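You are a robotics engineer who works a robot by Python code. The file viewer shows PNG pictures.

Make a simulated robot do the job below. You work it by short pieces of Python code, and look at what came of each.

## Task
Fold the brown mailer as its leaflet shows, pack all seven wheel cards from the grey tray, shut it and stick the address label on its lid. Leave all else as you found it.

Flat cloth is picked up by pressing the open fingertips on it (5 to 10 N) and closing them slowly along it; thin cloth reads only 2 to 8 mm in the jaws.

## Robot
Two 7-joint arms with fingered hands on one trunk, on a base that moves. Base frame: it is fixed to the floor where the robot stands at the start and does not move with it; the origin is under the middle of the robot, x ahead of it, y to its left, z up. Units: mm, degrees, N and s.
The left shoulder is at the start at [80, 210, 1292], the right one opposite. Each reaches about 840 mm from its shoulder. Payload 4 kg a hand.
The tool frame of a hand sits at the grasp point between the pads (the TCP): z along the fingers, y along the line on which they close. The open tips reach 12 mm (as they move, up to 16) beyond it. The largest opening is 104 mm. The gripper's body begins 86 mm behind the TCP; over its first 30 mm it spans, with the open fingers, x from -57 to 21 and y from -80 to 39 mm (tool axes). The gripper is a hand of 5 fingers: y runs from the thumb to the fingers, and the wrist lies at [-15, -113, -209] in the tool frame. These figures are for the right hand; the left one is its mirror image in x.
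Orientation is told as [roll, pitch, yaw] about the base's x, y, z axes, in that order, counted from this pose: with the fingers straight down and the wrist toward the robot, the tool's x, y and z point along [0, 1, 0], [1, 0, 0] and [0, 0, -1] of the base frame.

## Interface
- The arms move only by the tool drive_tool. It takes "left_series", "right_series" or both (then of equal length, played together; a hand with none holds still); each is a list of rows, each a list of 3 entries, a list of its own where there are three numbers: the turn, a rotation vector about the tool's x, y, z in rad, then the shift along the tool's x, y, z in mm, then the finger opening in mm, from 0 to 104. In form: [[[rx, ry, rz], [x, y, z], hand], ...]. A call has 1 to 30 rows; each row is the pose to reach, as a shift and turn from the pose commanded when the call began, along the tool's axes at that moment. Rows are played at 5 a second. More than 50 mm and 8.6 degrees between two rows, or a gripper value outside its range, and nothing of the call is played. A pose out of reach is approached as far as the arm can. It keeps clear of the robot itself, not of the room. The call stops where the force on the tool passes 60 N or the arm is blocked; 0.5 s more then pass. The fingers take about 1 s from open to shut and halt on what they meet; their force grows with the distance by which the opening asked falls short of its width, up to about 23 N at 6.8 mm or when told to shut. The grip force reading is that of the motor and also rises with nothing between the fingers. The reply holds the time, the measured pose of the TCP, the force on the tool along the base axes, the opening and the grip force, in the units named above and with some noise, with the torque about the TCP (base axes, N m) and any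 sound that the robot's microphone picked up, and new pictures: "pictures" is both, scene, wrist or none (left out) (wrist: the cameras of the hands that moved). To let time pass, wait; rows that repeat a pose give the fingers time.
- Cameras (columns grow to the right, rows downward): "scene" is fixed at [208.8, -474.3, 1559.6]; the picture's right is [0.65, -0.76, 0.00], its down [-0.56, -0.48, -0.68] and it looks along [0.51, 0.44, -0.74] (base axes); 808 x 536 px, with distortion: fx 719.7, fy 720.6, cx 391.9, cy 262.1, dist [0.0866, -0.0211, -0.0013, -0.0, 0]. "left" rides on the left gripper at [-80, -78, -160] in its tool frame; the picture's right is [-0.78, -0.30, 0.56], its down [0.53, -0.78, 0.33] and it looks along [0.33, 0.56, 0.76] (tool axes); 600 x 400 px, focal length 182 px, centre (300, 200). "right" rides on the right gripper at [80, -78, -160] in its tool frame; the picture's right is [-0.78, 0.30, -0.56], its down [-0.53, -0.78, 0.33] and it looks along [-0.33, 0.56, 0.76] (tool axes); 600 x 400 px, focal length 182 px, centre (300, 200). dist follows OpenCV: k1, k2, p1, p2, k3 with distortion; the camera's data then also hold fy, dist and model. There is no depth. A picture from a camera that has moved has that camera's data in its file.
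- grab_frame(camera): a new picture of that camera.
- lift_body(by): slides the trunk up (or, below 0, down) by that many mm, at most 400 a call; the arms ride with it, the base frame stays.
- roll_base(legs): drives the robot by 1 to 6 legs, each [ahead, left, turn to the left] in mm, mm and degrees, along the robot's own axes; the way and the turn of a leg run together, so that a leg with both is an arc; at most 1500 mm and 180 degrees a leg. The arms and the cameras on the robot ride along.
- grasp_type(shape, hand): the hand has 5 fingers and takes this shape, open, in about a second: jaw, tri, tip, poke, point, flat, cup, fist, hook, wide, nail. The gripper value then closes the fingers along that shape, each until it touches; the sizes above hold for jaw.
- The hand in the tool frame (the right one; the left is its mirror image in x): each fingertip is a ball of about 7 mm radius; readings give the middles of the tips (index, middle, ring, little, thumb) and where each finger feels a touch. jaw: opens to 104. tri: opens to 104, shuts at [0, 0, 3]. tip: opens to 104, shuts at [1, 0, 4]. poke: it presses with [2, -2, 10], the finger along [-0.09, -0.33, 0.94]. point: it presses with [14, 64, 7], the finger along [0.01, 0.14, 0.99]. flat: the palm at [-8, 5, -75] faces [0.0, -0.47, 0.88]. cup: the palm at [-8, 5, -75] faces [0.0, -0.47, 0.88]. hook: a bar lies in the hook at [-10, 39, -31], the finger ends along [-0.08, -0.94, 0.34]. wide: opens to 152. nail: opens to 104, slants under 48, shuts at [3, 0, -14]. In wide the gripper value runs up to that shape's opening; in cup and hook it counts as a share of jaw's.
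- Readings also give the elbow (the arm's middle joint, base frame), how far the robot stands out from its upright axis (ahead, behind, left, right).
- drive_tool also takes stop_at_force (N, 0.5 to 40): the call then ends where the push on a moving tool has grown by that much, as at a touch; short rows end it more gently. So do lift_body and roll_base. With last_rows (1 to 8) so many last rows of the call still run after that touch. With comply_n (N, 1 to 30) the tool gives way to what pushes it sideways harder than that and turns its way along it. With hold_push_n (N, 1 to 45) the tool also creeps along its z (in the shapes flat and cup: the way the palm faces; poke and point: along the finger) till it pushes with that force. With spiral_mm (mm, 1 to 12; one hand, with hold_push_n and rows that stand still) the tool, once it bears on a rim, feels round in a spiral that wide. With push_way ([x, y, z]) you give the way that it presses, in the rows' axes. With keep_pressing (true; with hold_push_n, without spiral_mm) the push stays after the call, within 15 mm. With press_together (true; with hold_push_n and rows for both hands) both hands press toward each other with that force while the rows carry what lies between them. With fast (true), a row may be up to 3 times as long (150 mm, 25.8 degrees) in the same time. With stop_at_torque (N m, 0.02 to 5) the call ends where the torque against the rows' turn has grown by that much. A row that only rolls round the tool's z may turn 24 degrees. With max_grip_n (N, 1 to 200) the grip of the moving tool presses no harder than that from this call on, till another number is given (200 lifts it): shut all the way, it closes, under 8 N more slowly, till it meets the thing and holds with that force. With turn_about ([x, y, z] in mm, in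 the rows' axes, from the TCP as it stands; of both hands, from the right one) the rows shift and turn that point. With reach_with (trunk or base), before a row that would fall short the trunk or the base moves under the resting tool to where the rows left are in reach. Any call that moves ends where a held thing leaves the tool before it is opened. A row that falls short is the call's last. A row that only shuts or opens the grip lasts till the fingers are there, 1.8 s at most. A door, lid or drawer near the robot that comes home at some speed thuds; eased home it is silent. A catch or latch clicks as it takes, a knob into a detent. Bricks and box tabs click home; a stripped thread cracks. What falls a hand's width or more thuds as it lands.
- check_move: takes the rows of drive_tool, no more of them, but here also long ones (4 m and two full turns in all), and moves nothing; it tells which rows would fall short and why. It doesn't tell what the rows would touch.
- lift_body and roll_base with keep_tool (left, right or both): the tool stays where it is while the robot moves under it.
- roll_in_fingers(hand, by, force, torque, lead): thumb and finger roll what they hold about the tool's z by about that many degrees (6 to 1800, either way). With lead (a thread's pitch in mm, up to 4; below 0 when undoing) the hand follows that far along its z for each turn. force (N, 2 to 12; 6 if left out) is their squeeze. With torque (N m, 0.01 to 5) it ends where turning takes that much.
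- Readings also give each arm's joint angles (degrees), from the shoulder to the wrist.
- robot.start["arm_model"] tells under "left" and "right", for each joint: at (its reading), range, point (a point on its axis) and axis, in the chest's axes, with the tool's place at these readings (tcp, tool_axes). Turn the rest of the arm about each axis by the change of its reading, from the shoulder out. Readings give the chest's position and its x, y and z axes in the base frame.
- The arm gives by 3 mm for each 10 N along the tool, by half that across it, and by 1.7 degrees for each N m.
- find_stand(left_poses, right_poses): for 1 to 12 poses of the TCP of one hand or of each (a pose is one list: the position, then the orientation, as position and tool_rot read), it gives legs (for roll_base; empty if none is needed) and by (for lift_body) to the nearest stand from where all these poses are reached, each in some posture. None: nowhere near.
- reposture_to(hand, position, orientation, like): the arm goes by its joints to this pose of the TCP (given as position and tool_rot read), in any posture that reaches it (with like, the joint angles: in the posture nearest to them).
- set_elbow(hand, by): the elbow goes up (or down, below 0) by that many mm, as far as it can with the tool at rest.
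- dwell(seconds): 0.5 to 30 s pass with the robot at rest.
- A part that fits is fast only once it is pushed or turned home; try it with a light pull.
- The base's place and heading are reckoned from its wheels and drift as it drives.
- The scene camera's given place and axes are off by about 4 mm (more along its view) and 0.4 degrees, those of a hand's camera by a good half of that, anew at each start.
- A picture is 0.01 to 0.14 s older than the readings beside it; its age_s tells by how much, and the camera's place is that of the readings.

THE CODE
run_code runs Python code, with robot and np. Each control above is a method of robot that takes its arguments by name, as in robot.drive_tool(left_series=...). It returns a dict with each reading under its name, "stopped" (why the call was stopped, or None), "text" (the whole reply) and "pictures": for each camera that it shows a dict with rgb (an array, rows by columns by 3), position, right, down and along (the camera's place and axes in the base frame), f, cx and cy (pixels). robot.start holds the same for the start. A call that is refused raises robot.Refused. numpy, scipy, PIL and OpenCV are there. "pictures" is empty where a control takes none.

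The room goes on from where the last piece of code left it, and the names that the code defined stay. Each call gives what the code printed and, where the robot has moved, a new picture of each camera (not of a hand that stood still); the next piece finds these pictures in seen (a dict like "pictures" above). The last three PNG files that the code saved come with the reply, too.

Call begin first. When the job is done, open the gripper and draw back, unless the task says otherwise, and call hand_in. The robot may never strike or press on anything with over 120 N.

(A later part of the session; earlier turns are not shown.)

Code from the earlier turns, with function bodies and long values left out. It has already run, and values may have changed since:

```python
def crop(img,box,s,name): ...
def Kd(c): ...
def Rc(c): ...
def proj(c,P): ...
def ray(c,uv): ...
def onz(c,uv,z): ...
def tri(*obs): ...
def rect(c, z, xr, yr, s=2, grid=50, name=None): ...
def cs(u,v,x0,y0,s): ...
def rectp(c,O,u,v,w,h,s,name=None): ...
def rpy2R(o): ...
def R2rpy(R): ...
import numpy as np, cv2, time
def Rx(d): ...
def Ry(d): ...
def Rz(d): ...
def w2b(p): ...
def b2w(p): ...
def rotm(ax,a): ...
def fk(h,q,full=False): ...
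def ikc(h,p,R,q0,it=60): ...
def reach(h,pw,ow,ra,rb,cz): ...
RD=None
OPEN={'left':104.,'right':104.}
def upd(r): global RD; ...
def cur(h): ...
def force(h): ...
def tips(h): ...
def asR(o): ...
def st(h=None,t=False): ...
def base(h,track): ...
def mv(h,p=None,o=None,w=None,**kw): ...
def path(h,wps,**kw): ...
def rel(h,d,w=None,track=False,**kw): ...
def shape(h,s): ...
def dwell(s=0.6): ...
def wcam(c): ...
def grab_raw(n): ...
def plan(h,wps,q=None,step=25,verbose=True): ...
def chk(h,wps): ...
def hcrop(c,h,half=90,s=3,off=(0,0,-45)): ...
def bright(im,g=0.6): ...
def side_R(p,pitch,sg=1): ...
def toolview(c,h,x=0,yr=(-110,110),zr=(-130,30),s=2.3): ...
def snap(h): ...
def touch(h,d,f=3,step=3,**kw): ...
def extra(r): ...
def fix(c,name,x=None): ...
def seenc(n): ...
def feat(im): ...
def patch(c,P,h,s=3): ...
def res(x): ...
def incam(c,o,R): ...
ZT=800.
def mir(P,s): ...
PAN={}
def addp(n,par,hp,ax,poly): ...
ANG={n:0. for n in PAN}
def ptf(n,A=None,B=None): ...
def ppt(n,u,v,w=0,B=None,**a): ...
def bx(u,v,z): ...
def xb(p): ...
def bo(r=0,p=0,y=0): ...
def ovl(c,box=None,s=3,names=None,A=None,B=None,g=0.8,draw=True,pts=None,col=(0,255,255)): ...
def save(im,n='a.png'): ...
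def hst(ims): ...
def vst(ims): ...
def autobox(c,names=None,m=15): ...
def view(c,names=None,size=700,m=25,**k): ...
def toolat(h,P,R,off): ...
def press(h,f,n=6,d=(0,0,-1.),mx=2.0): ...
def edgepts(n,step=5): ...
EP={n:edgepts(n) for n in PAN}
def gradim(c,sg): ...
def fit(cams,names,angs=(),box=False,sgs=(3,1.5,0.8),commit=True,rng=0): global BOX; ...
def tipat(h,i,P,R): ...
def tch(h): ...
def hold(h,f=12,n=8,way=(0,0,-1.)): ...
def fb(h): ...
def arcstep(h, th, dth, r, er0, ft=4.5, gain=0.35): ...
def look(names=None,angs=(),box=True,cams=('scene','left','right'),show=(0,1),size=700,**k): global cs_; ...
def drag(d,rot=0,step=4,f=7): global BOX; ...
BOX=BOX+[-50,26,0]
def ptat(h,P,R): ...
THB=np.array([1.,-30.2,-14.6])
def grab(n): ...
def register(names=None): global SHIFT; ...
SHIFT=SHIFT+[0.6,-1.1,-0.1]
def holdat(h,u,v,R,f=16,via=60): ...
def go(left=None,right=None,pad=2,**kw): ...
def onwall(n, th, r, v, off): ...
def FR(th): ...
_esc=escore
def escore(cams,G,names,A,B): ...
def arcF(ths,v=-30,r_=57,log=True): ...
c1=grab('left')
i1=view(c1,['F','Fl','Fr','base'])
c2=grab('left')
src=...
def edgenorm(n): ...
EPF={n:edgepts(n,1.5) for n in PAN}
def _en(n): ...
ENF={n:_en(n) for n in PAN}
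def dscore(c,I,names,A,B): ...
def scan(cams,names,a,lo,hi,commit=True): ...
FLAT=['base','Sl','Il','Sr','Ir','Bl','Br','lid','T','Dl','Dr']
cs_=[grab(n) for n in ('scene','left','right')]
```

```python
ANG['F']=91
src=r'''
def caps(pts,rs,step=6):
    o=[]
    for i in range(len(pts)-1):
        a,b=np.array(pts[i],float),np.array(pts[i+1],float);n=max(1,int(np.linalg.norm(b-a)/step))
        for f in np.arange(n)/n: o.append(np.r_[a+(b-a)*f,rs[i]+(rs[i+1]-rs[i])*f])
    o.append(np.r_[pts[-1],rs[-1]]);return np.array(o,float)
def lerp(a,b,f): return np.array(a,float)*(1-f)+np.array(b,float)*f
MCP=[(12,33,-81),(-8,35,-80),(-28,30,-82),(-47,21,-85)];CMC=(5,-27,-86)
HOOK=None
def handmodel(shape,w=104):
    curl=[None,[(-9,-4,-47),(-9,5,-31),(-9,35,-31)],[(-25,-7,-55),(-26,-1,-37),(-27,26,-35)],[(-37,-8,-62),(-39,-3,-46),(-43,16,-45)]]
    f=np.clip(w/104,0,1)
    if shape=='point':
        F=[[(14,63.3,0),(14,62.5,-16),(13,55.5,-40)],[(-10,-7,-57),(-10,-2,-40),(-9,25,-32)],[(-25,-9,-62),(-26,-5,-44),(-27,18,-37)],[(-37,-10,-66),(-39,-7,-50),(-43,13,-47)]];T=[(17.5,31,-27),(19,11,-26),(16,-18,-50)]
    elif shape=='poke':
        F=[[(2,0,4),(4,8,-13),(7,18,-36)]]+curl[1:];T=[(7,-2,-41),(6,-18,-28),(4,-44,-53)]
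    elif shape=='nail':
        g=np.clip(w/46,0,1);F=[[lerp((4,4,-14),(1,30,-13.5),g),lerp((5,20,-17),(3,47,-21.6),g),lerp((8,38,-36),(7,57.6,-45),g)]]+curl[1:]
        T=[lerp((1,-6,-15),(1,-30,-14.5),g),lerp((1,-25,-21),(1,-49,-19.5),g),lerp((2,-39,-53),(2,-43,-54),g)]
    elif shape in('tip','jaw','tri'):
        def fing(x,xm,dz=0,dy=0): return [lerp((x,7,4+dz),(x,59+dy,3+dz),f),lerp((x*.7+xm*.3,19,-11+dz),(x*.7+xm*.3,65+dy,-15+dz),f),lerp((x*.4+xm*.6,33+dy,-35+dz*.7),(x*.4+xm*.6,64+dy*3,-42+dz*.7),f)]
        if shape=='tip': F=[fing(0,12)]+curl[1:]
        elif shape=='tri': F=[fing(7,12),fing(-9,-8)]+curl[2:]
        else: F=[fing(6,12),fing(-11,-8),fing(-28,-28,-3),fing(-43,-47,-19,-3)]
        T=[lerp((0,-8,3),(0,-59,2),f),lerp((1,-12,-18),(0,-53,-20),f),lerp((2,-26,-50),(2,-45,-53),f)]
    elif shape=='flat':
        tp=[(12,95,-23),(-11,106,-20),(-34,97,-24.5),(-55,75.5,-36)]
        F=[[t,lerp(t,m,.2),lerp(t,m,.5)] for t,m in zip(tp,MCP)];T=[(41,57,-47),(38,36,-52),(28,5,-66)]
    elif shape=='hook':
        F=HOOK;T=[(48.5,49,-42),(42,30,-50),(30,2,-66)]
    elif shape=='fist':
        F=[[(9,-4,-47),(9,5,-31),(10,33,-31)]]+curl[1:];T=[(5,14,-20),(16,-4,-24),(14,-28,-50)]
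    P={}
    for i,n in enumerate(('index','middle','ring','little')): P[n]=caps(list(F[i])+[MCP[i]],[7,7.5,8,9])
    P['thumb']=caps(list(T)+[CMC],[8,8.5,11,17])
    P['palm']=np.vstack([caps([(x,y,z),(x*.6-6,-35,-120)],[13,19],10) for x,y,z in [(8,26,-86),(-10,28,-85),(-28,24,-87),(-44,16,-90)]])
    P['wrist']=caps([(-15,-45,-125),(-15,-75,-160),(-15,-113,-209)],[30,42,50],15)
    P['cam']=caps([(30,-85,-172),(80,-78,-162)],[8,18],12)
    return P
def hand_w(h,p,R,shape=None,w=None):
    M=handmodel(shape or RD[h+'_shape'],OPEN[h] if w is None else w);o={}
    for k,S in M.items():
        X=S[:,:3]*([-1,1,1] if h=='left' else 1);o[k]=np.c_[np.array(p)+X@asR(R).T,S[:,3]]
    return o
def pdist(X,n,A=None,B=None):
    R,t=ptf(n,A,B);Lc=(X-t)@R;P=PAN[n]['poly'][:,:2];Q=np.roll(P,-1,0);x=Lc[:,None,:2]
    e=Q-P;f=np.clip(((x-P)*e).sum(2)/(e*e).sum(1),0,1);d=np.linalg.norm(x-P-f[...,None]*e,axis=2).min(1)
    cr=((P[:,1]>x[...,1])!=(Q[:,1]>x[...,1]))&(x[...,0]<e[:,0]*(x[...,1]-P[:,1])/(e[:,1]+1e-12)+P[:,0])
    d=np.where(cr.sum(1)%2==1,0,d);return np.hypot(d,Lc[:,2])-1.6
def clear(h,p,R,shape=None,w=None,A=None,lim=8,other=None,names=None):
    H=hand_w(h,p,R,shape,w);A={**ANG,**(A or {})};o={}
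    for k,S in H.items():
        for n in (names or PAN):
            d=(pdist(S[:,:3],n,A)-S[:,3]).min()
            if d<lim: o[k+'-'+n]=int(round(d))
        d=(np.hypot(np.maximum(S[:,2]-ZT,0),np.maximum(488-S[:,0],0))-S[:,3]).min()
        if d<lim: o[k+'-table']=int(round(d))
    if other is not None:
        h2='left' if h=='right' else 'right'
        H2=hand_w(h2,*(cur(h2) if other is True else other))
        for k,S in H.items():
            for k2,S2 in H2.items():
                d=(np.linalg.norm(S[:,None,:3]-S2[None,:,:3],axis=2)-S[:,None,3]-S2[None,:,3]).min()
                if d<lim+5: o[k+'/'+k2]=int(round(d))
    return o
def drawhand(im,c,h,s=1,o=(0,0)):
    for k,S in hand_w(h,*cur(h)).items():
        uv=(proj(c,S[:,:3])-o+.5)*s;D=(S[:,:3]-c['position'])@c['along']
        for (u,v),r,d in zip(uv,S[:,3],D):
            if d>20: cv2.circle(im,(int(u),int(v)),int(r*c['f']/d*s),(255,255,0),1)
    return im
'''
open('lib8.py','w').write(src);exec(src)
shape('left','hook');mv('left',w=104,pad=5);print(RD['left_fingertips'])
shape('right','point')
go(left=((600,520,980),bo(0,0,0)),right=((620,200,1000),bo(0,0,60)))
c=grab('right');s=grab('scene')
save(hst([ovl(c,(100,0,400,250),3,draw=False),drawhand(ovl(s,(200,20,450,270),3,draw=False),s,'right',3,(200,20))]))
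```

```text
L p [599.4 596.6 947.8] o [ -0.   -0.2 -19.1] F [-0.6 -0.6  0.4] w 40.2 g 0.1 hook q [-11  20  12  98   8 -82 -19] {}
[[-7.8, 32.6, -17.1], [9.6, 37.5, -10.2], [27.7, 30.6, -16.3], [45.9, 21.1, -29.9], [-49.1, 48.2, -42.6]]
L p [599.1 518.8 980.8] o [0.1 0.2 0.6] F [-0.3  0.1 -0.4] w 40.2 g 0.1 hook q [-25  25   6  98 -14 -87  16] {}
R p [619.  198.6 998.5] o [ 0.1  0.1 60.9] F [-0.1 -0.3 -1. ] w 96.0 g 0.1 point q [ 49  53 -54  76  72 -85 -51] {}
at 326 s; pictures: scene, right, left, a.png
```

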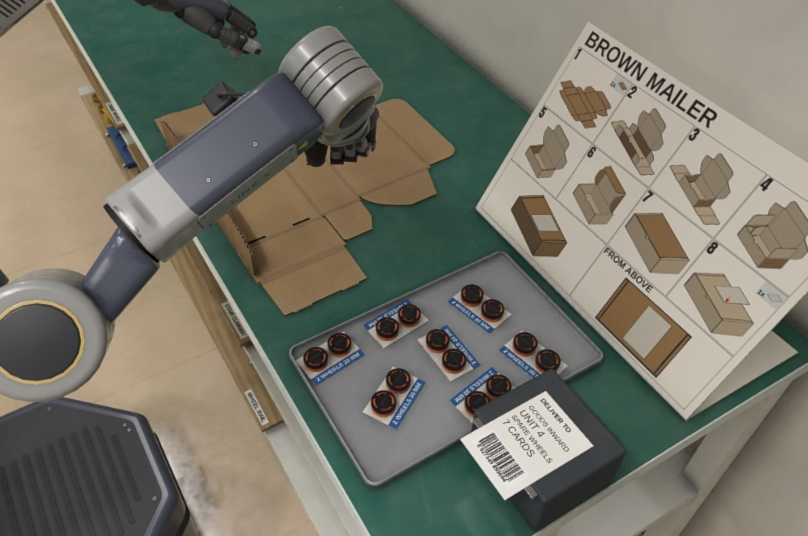

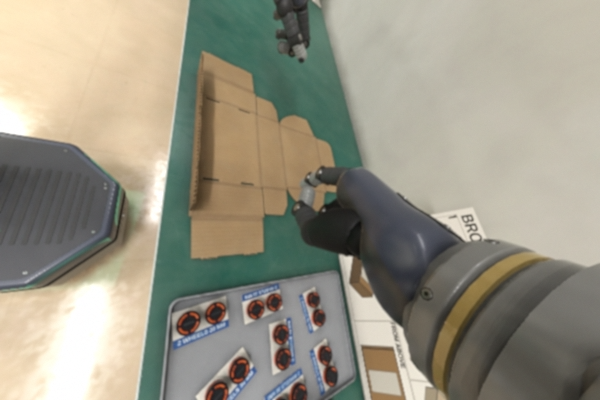

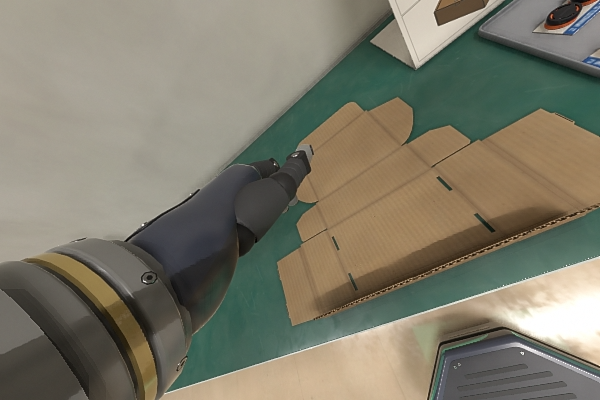

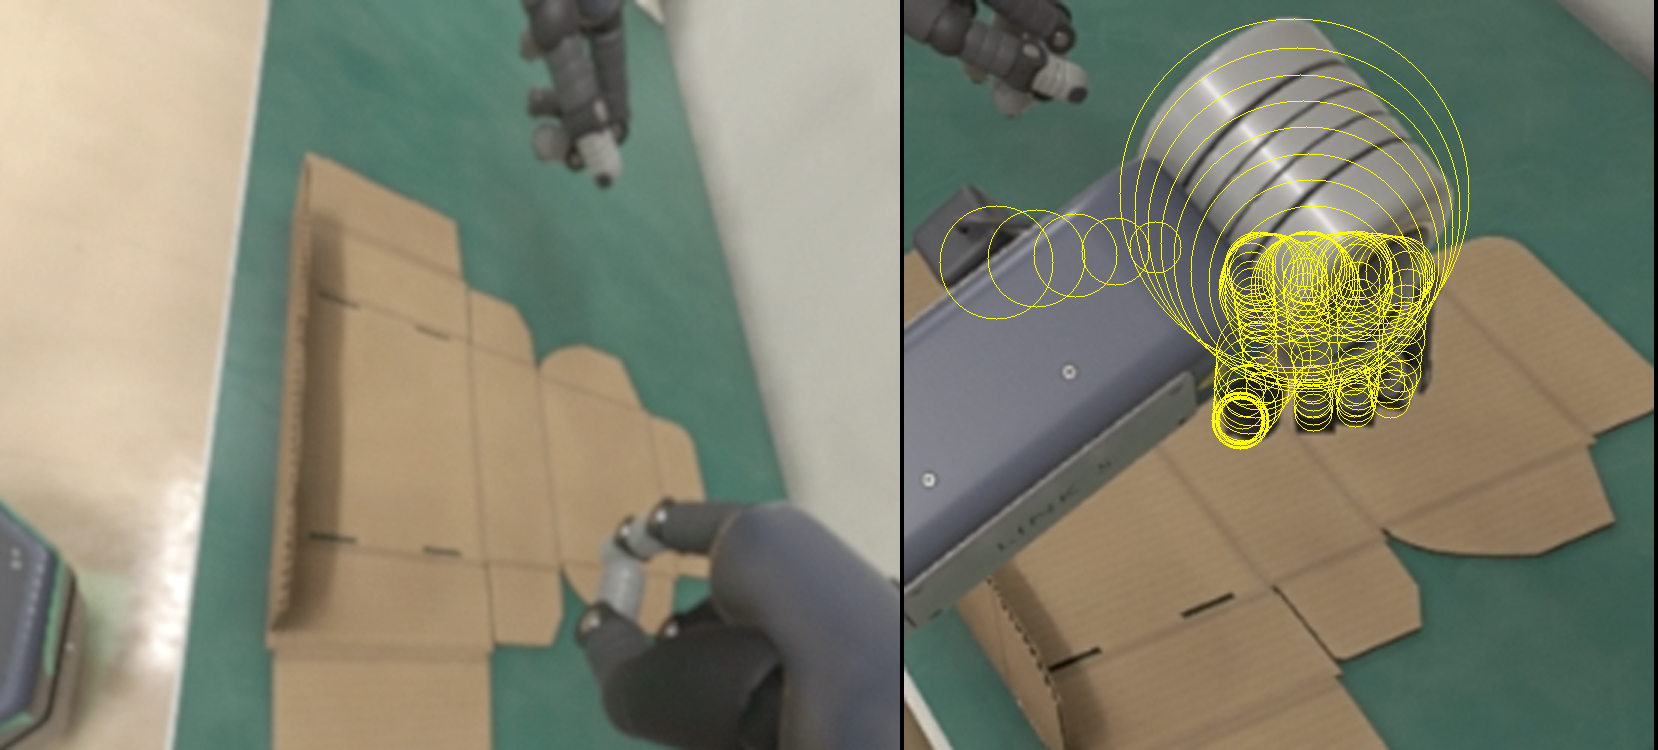

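```python
HOOK=[[(8,32.6,-17),(9,47.5,-22.5),(10,61,-44)],[(-9.6,37.5,-10.2),(-9,53,-16),(-8,66,-38)],[(-27.7,30.6,-16.3),(-27,46,-22),(-27,60,-43)],[(-46,21,-30),(-46,35,-35),(-46,47,-53)]]
HK=np.array([9.6,37.5,-10.2])  # left middle tip
def lean(R,du=0,dv=0): # lean the top of the hand toward +u / +v (box axes)
    B=Rz(BOX[2]);return B@Ry(du)@Rx(-dv)@B.T@R
Rs=lean(bo(0,10,80),du=16)
p=ptat('right',bx(-59.5,0,12),Rs);print(clear('right',p,Rs,lim=12))
print(onz(grab('right'),(177,150),800),onz(grab('right'),(159,310),800))
plan('right',[(ptat('right',bx(-45,0,90),Rs),Rs),(p,Rs),(p-[80,0,0],Rs)])
B2=BOX-[80,0,0]
print(RD['chest position'])
for dz in (0,-100):
    RD0=RD['chest position'];RD['chest position']=np.array(RD0)+[0,0,dz]
    Rk=bo(0,0,0);print(dz)
    plan('left',[(toolat('left',bx(275,30,120),Rk,HK),Rk),(toolat('left',bx(275,30,10),Rk,HK),Rk),(toolat('left',bx(180,30,150),bo(0,-10,0),HK),bo(0,-10,0)),(toolat('left',bx(0,30,250),bo(0,-30,0),HK),bo(0,-30,0))])
    RD['chest position']=RD0
```

```text
{'index-base': 2, 'index-F': 1, 'index-table': 5, 'thumb-F': -4}
[504.7 401.1 800. ] [503.4 133.5 800. ]
  plan [561. 385. 900.] q [ 19.  53. -63.  58.  73. -85. -48.] err 0.1 0.1 elbow [ 375.  143. 1105.] wrist [ 626.  309. 1116.]
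  plan [546. 384. 822.] q [ 17.  47. -65.  51.  71. -77. -54.] err 0.0 0.0 elbow [ 357.  154. 1081.] wrist [ 611.  308. 1038.]
  plan [466. 384. 822.] q [ 32.  35. -73.  73.  62. -80. -46.] err 0.0 0.0 elbow [ 291.  128. 1044.] wrist [ 531.  308. 1038.]
[218.6, 392.2, 1293.6]
0
  plan [837. 472. 910.] q [-17.  71.   4.   3. -20. -37.  27.] err 13.6 13.6 elbow [ 422.  573. 1179.] wrist [ 705.  492. 1117.]
  plan [837. 472. 800.] q [-17.  61.   1.   3. -25. -23.  35.] err 48.7 48.7 elbow [ 398.  583. 1130.] wrist [ 665.  506. 1015.]
  plan [744. 471. 933.] q [-23.  40.   3.  59. -20. -56.  25.] err 29.1 0.0 elbow [ 320.  583. 1052.] wrist [ 596.  484. 1120.]
  plan [ 572.  469. 1022.] q [-36.   7.  -4. 110. -41. -63.  40.] err 0.1 0.1 elbow [169. 645. 993.] wrist [ 369.  481. 1147.]
-100
  plan [837. 472. 910.] q [-17.  79.   4.   8. -17. -52.  22.] err 0.3 0.2 elbow [ 433.  568. 1115.] wrist [ 723.  486. 1119.]
  plan [837. 472. 800.] q [-17.  70.   3.   3. -19. -36.  27.] err 16.0 16.0 elbow [ 420.  574. 1074.] wrist [ 702.  493. 1007.]
  plan [744. 471. 933.] q [-23.  47.   3.  67. -18. -70.  20.] err 0.1 0.0 elbow [347. 572. 976.] wrist [ 596.  484. 1120.]
  plan [ 572.  469. 1022.] q [-34.  22.  -6. 117. -36. -81.  27.] err 0.0 0.0 elbow [233. 603. 908.] wrist [ 369.  481. 1147.]
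at 326 s; pictures: none, as the robot has not moved
```

```python
r=upd(robot.roll_base(legs=[[50,0,0]]));extra(r);r=upd(robot.lift_body(by=-70));extra(r);CMD={};print(b2w(RD['chest position']))
go(left=(bx(0,150,150),bo(0,0,-20)),right=(bx(0,-170,150),bo(0,0,20)))
d=register(FLAT)
c=grab('left');im=rect(c,800,(470,560),(420,760),4,grid=10)
c=grab('right');im2=rect(c,800,(470,560),(140,480),4,grid=10);save(vst([im,im2]))
Rs=lean(bo(0,10,93),du=14)
p=ptat('right',bx(-59.5,0,12),Rs);print(clear('right',p,Rs,lim=12))
plan('right',[(ptat('right',bx(-45,0,90),Rs),Rs),(p,Rs),(p-[80,0,0],Rs)])
```

```text
[ 129.5  442.1 1222.3]
L p [598.3 597.3 949. ] o [  0.1   0.1 -19.1] F [-0.2  0.5  0.3] w 40.2 g 0.0 hook q [-11  21  12 113   8 -99 -17] {}
R p [600.1 277.3 950.5] o [-0.  -0.4 20.8] F [-0.5 -0.6 -0.1] w 96.0 g 0.1 point q [ 52  36 -62 114  33 -88   8] {}
fit {} BOX [600.  452.    0.4] score 0.69
fit {} BOX [599.1 448.7   0.7] score 0.84
fit {} BOX [598.9 448.4   0.5] score 0.82
fit {} BOX [599.1 448.4   0.7] score 0.83
wrist - scene [-0.9 -3.5  0.2]
{'index-base': 2, 'index-F': 1, 'index-table': 5, 'thumb-F': 5}
  plan [574. 387. 897.] q [ 23.  55. -62.  72.  78. -95. -49.] err 0.0 0.0 elbow [ 423.  125. 1042.] wrist [ 648.  313. 1111.]
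  plan [559. 386. 819.] q [ 25.  47. -67.  69.  73. -88. -55.] err 0.0 0.0 elbow [ 396.  129. 1012.] wrist [ 633.  313. 1033.]
  plan [479. 386. 819.] q [ 37.  36. -75.  89.  65. -91. -48.] err 0.0 0.0 elbow [335. 114. 978.] wrist [ 553.  313. 1033.]
at 331 s; pictures: scene, right, left, a.png
```

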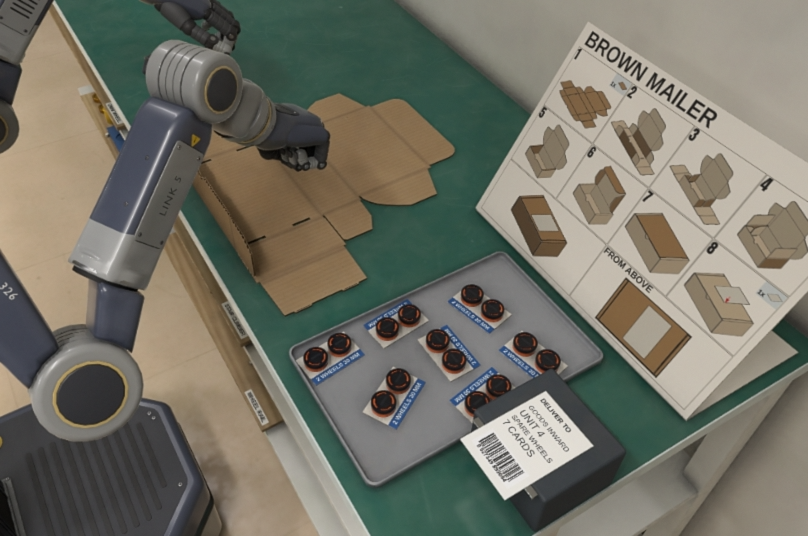

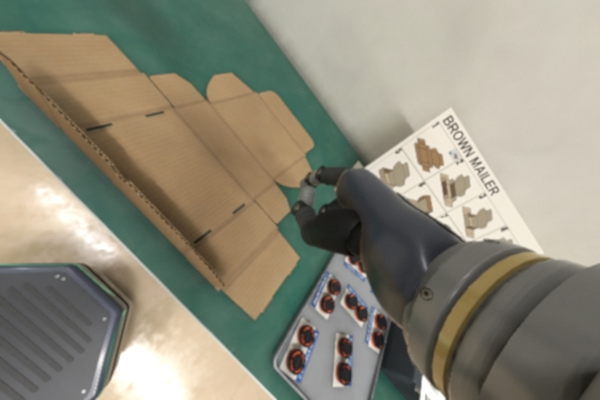

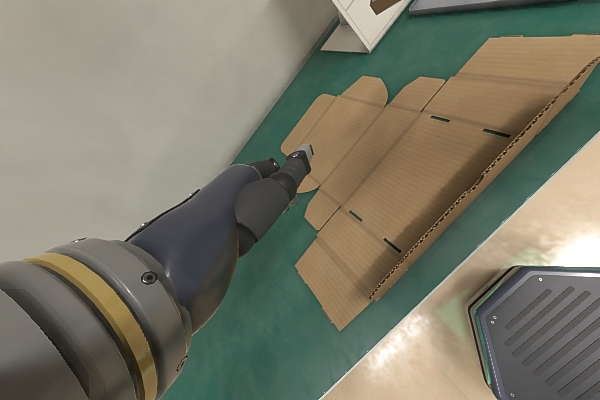

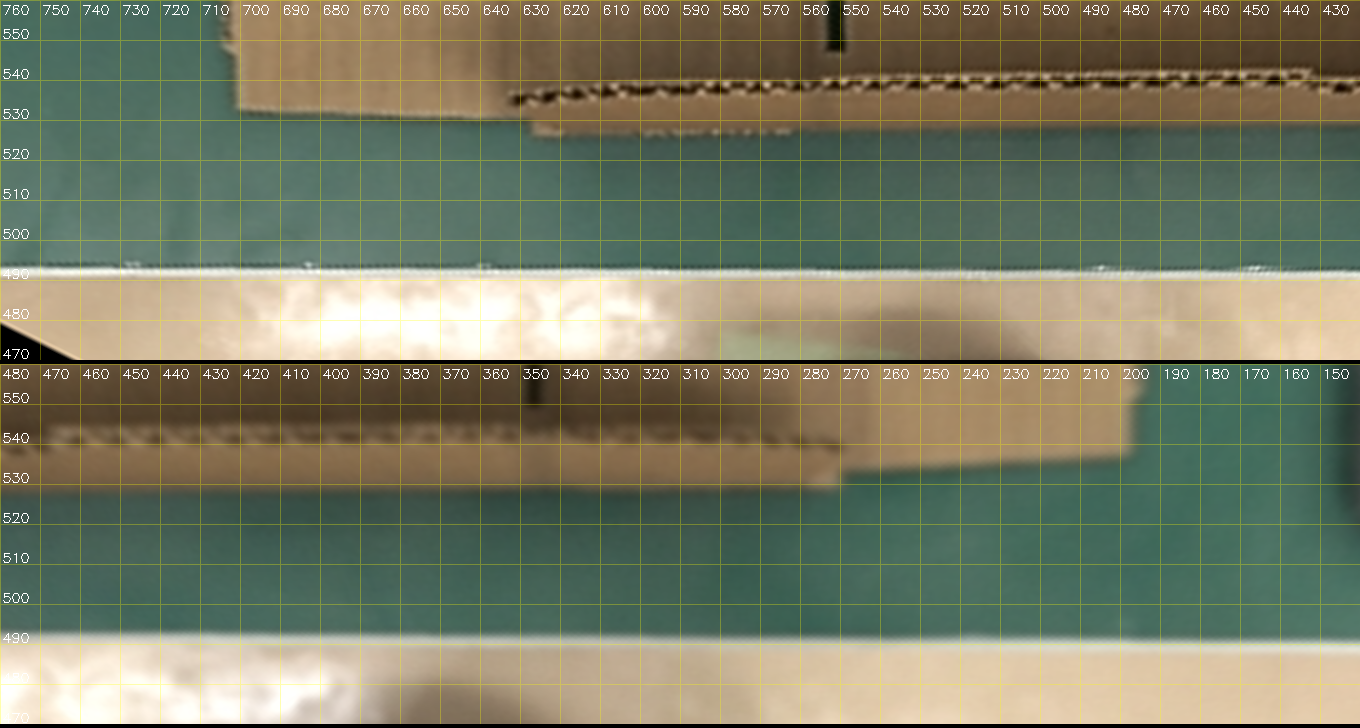

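```python
SHIFT=SHIFT+[-0.7,-2.6,0.1]
Rk=bo(0,0,0)
mv('left',(640,640,960),Rk,quiet=True)
path('right',[(ptat('right',bx(-45,0,100),Rs),Rs),(ptat('right',bx(-50,0,13),Rs),Rs)])
mv('right',ptat('right',bx(-61-77,0,13),Rs),Rs,step=4,stop_at_force=4)
BOX=BOX+[-77,0,0]
look(FLAT,sgs=(6,3,1.5,.8),show=(0,2));print(tch('right'))
```

```text
R p [570.8 387.4 819.7] o [14.6  9.1 95.9] F [-0.4 -0.4 -0.1] w 96.0 g 0.0 point q [ 23  48 -66  66  73 -88 -56] {}
R p [481.  387.8 819.9] o [14.1  8.9 95.9] F [0.9 0.1 0.2] w 96.0 g 0.1 point q [ 38  36 -75  89  65 -91 -48] {'touch': [[19.9, 62.0, 1.2], None, None, None, None]}
fit {} BOX [522.2 449.    0.7] score 0.61
{0: [-67.1, -0.9, 13.9]}
at 343 s; pictures: scene, right, left, a.png
```

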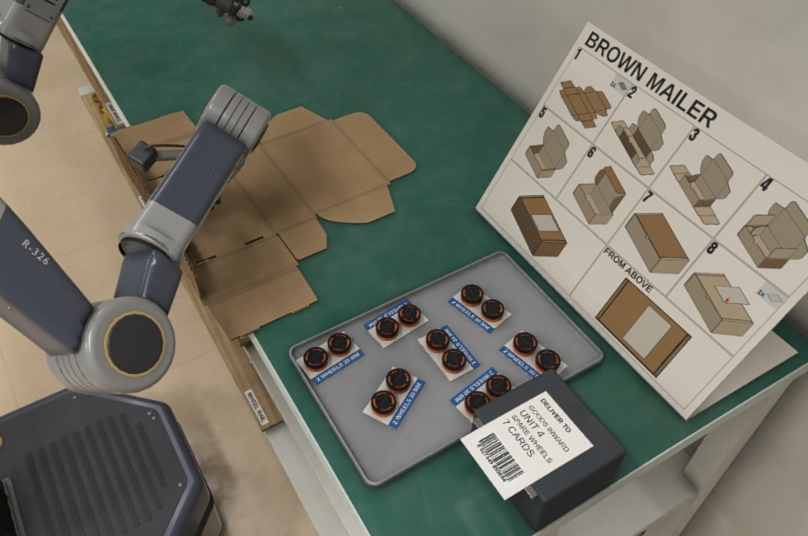

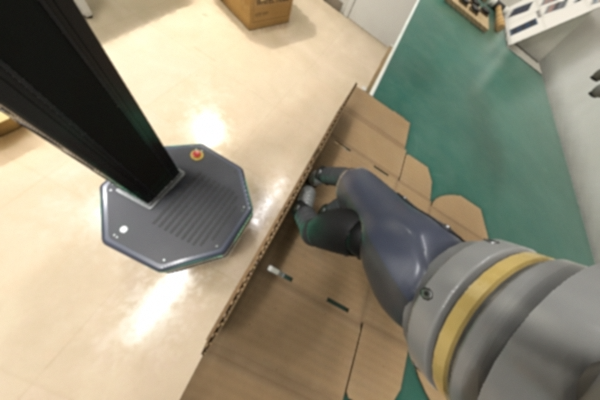

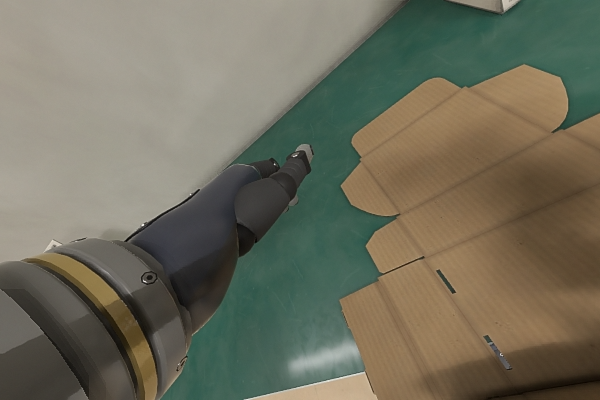

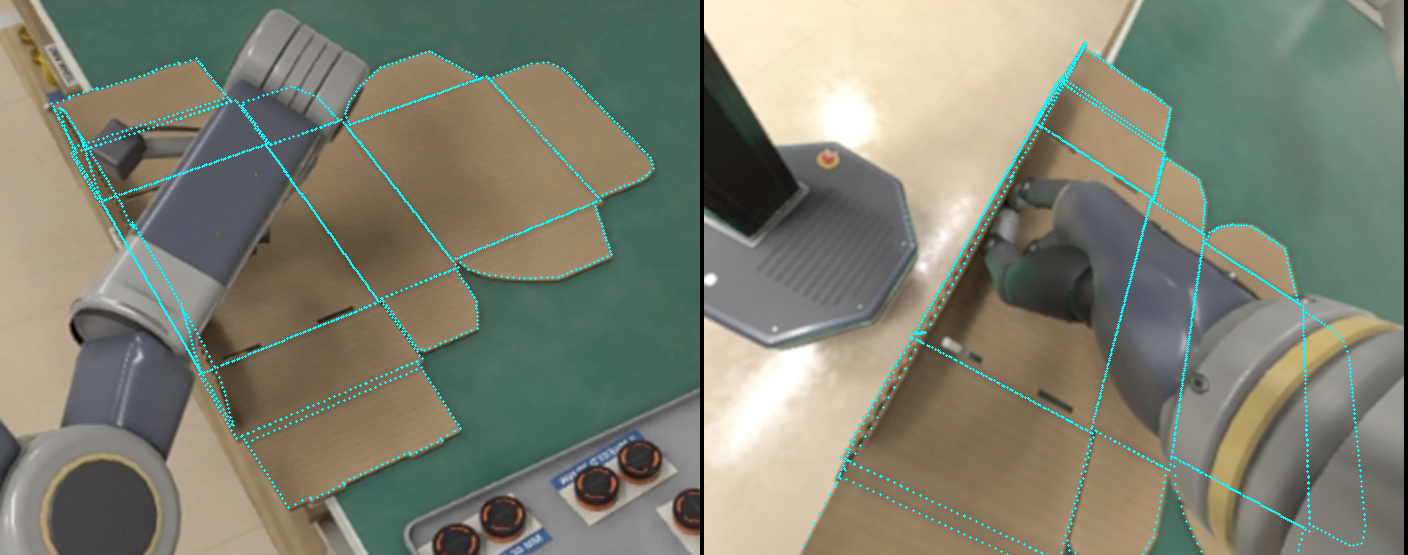

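```python
wl=[(toolat('left',bx(354,25,100),Rk,HK),Rk),(toolat('left',bx(354,25,20),Rk,HK),Rk)]
plan('left',wl);path('left',wl)
mv('left',toolat('left',bx(354,25,9.5),Rk,HK),Rk,step=3,stop_at_force=2);print([xb(t) for t in tips('left')])
mv('right',ptat('right',bx(-57,0,13),Rs),Rs,step=4,quiet=True)
def edgeh(c):
    # tilt of the blank about the table edge, from the far end in the scene picture
    return ovl(c,(300,60,460,220),3.5,names=['lid','T','Dr','Dl'])
ims=[]
for i in range(7):
    rel('right',(0,0,-1.5),track=True,quiet=True,pad=3);print(i,xb(tips('right')[0]),fb('right'),tch('right'))
    if i in(2,4,6): ims.append(edgeh(grab('scene')))
    if force('right')[2]>7: break
save(hst(ims))
```

```text
plan [839. 468. 890.] q [-20.  60.   5.  35. -17. -59.  21.] err 0.2 0.2 elbow [ 439.  567. 1056.] wrist [ 725.  482. 1099.]
  plan [839. 468. 810.] q [-20.  60.   4.  20. -19. -45.  26.] err 0.2 0.2 elbow [ 440.  571. 1055.] wrist [ 725.  482. 1019.]
L p [836.9 468.5 809.5] o [0.2 0.2 0.8] F [0.1 1.1 1.2] w 40.2 g 0.0 hook q [-20  59   3  22 -18 -46  26] {}
L p [841.4 468.2 799.1] o [-0.  -0.1  0.8] F [ 0.8  0.6 -0.1] w 40.2 g 0.0 hook q [-19  60   3  17 -19 -43  27] {}
[array([352. ,   7.8,  16.3]), array([356.8,  25.3,   9.4]), array([349.9,  43.3,  15.5]), array([340.3,  61.5,  29. ]), array([367.9, -32. ,  40.5])]
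0 [-58.1  -2.1  11.2] [-0.8  0.1  0.4] {}
1 [-58.8  -1.9   9.6] [0.6 0.2 1. ] {0: [-56.9, 3.9, 1.8]}
2 [-58.8  -2.4   9.2] [0.9 0.4 3. ] {0: [-57.5, 2.6, 2.3]}
3 [-58.4  -1.4   8.8] [ 0.2 -0.3  3.4] {0: [-56.3, 4.2, 2.1]}
4 [-57.9  -2.    8.1] [-0.9 -0.1  2.1] {0: [-55.2, 2.7, 0.4]}
5 [-58.3  -2.2   6.6] [-1.2 -1.1  4.1] {0: [-57.4, 3.9, -0.8]}
6 [-58.4  -0.5   3.8] [-1.  -0.4  3.7] {0: [-56.0, 4.6, -2.3]}
at 357 s; pictures: scene, right, left, a.png
```

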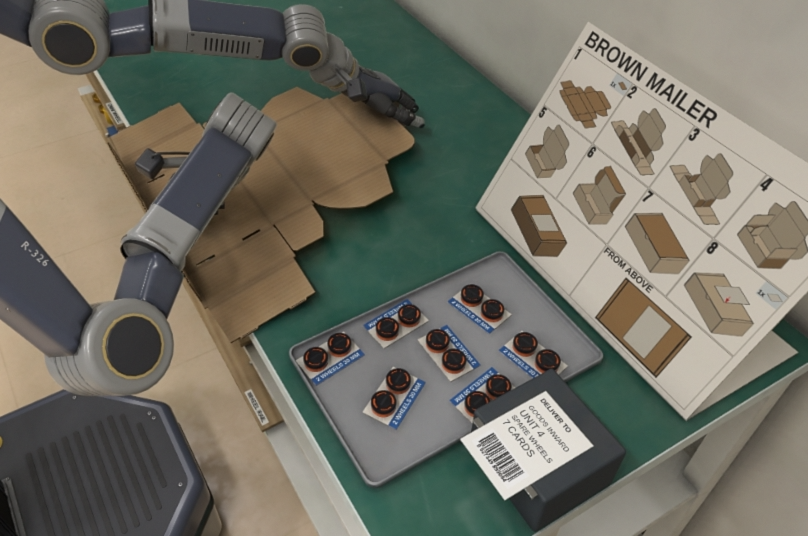

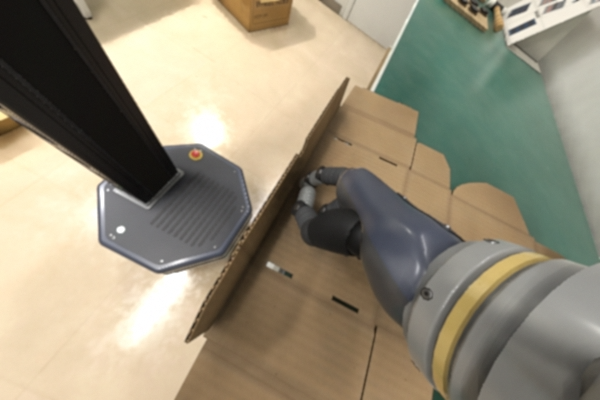

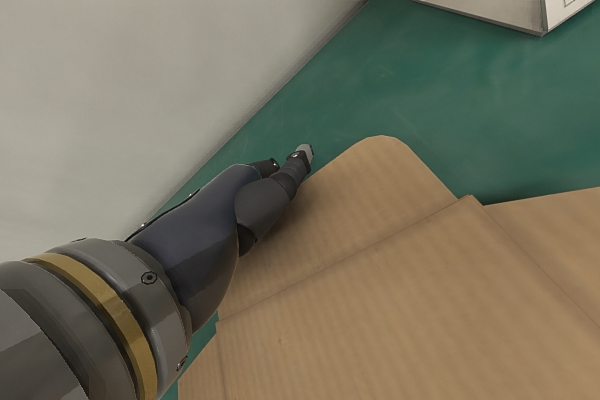

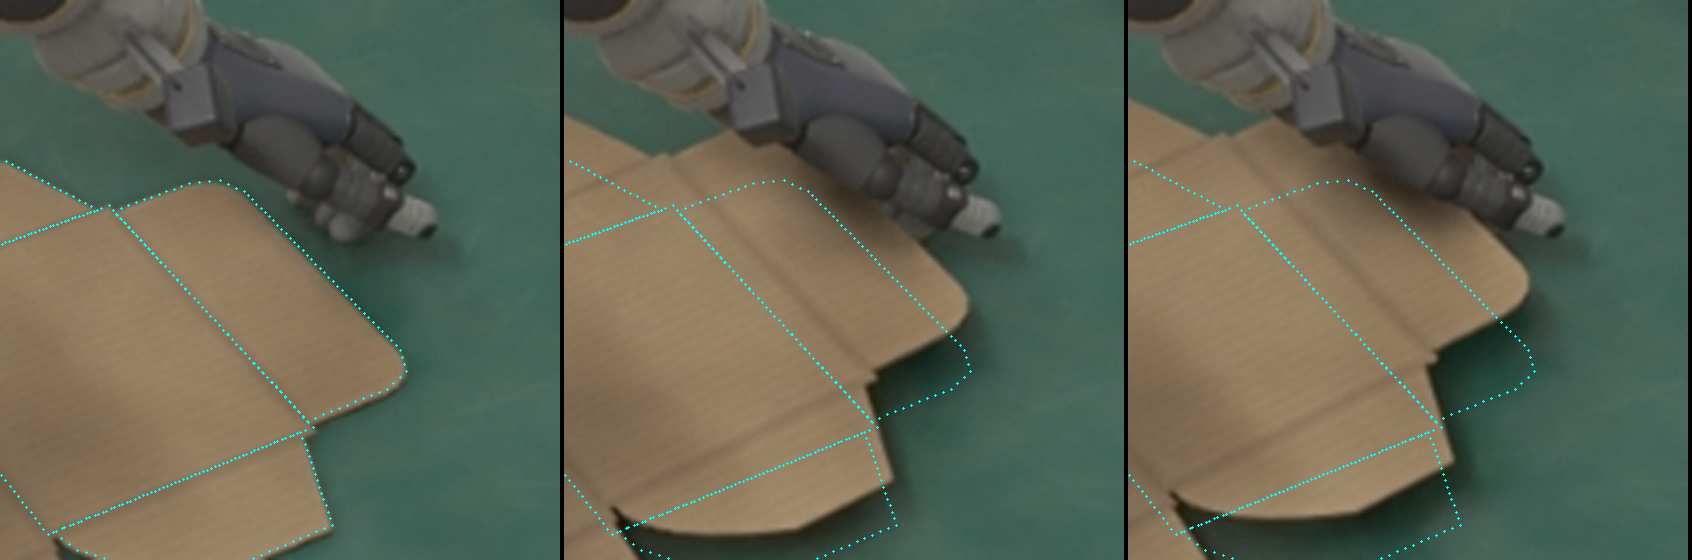

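```python
rel('right',(0,0,2.5),track=True,quiet=True,pad=3)
mv('left',toolat('left',bx(312,25,10),Rk,HK),Rk,step=4,stop_at_force=3);print([xb(t) for t in tips('left')],tch('left'))
rel('right',(0,0,14),track=True,step=2);print(tch('left'))
s=grab('scene');save(hst([ovl(s,(300,60,460,220),4,names=['lid','T','Dr','Dl']),ovl(grab('left'),(150,50,550,350),2,names=['lid','T','Dr','Dl'])]))
```

```text
L p [795.6 467.3 800.4] o [-0.4  0.   0.6] F [ 0.2  0.5 -0.2] w 40.2 g 0.1 hook q [-22  47   4  41 -17 -53  25] {'touch': [None, None, None, [48.7, 30.7, -39.9], [-46.1, 32.3, -41.5]]}
[array([306.2,   7.5,  17.6]), array([311.1,  24.8,  10.5]), array([304.2,  43. ,  16.5]), array([294.1,  62.7,  30.2]), array([321.2, -34.6,  41.8])] {3: [304.3, 64.2, 40.0], 4: [305.8, -30.6, 42.2]}
R p [483.9 385.6 824.4] o [14.   8.9 96. ] F [ 0.6 -0.2  0.4] w 95.8 g 0.1 point q [ 37  36 -74  89  65 -92 -48] {}
{3: [303.8, 63.3, 41.2]}
at 363 s; pictures: scene, right, left, a.png
```

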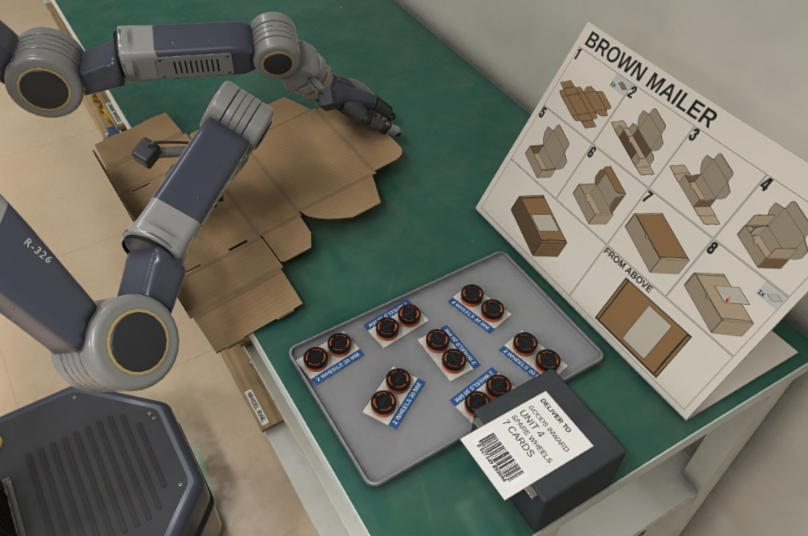

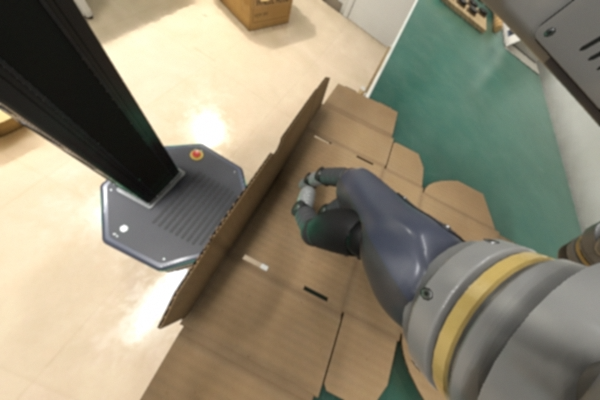

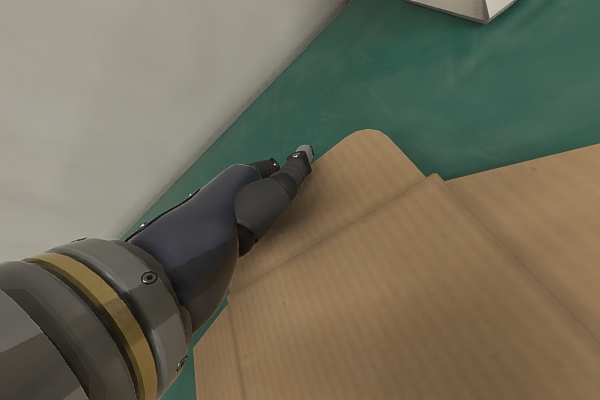

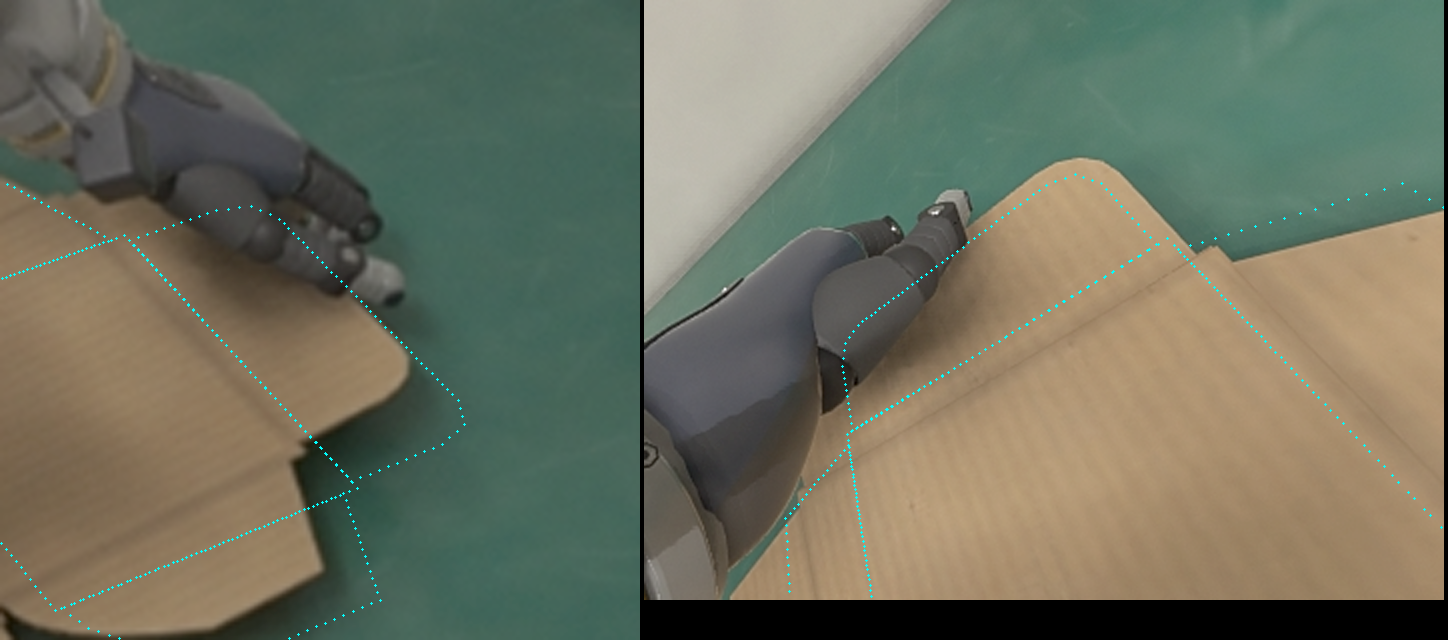

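```python
BOX=BOX+[-32,0,0]
look(['base','Sl','Il','Sr','Ir'],cams=('scene','right'),sgs=(4,2,1),show=None)
print(xb(tips('right')[0]))
for i in range(14):
    rel('right',(0,0,-3 if i<2 else -1.2),track=True,quiet=True,pad=3);print(i,xb(tips('right')[0]),fb('right'),tch('right'),tch('left'))
    if force('right')[2]>6 or (not tch('left') and tch('right')): break
s=grab('scene');l=grab('left');save(hst([ovl(s,(300,60,460,220),4,draw=False),ovl(l,(150,50,550,350),2,draw=False)]))
```

```text
fit {} BOX [497.4 444.6   1.3] score 0.52
[-33.    2.2  18.4]
0 [-31.8   1.1  14.2] [ 0.4  0.1 -0.4] {} {}
1 [-32.7   1.2  12.7] [ 0.6 -0.2  0.5] {} {}
2 [-33.6   2.4  11.3] [-0.1 -0.4 -0.5] {} {}
3 [-32.7   2.   10.4] [ 0.3 -0.1  1. ] {} {}
4 [-34.3   1.8   8.1] [ 0.  -0.7  0.1] {} {}
5 [-31.9   2.    6.1] [-0.7 -0.1  0.6] {} {}
6 [-33.3   3.    5.2] [ 0.4 -0.8  0.5] {} {}
7 [-33.2   2.7   7.1] [-0.4 -0.3  1.7] {0: [-31.2, 8.0, 1.7]} {}
at 371 s; pictures: scene, right, a.png
```

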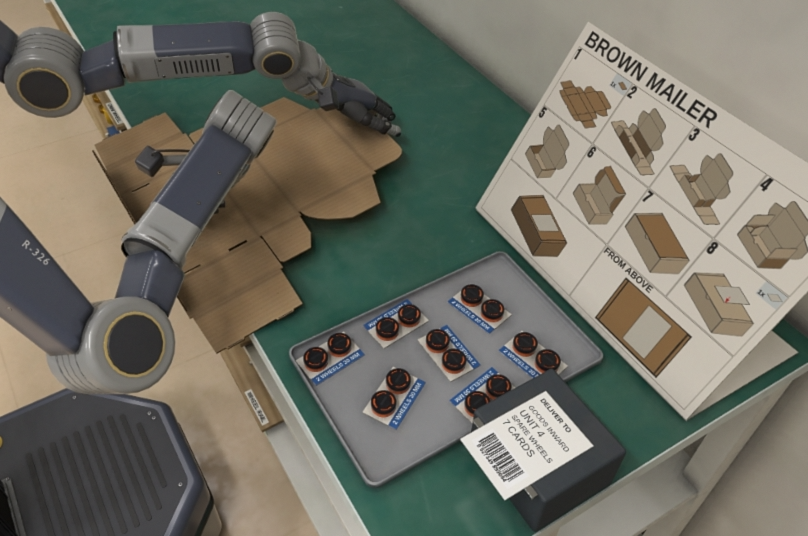

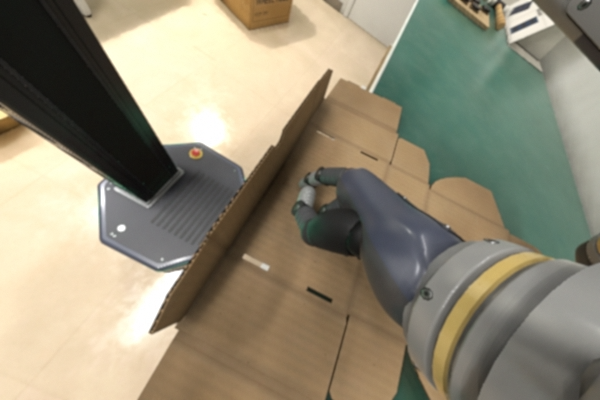

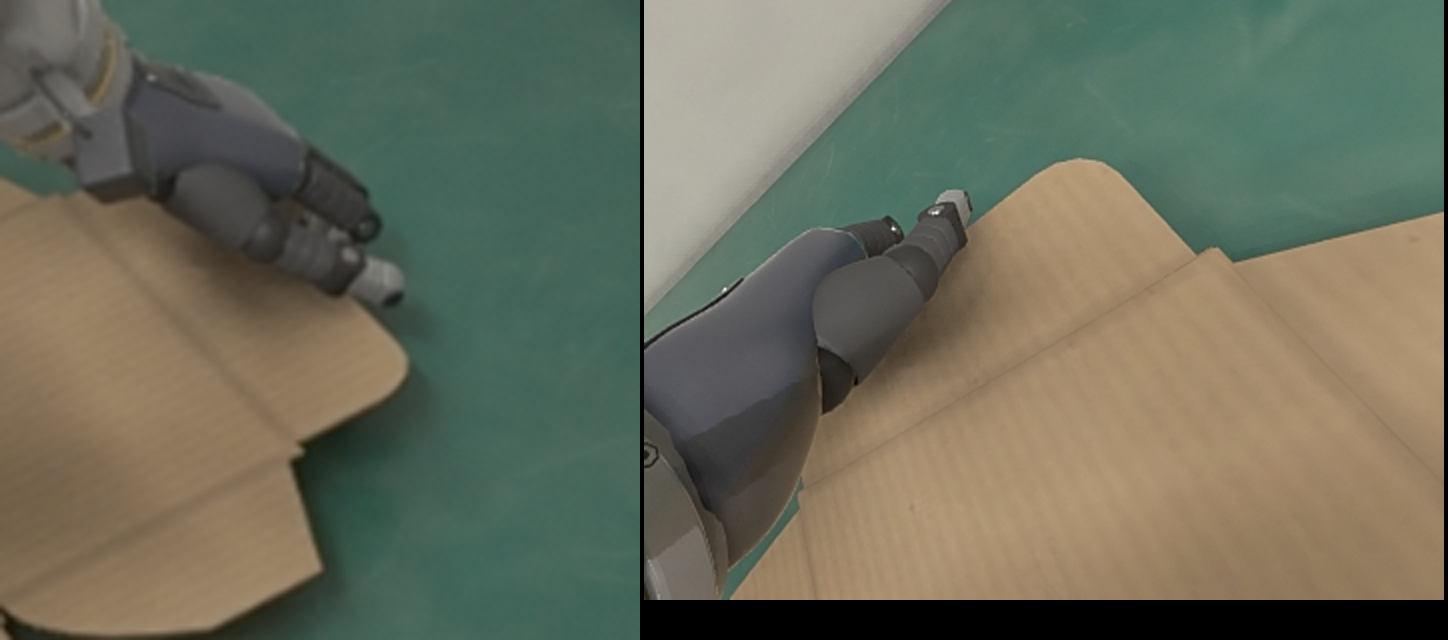

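```python
P,e=tri((s,cs(303,453,300,60,4)),(l,cs(569,248,150,50,2)));print(P,e,xb(P))
rel('right',(0,0,-1.0),track=True,quiet=True,pad=3);print(fb('right'))
rel('left',(30,0,3),step=4)
s=grab('scene');l=grab('left');save(hst([ovl(s,(300,60,460,220),4,draw=False),ovl(l,(200,50,600,350),2,draw=False)]))
```

```text
[771.  354.5 831.1] [0.2, 0.2] [271.6 -96.1  31.1]
[0.1 0.3 3.7]
L p [824.5 469.  803.5] o [-0.2 -0.2  0.7] F [ 0.6  0.1 -0.4] w 40.1 g 0.0 hook q [-20  54   3  29 -18 -48  26] {}
at 374 s; pictures: scene, right, left, a.png
```

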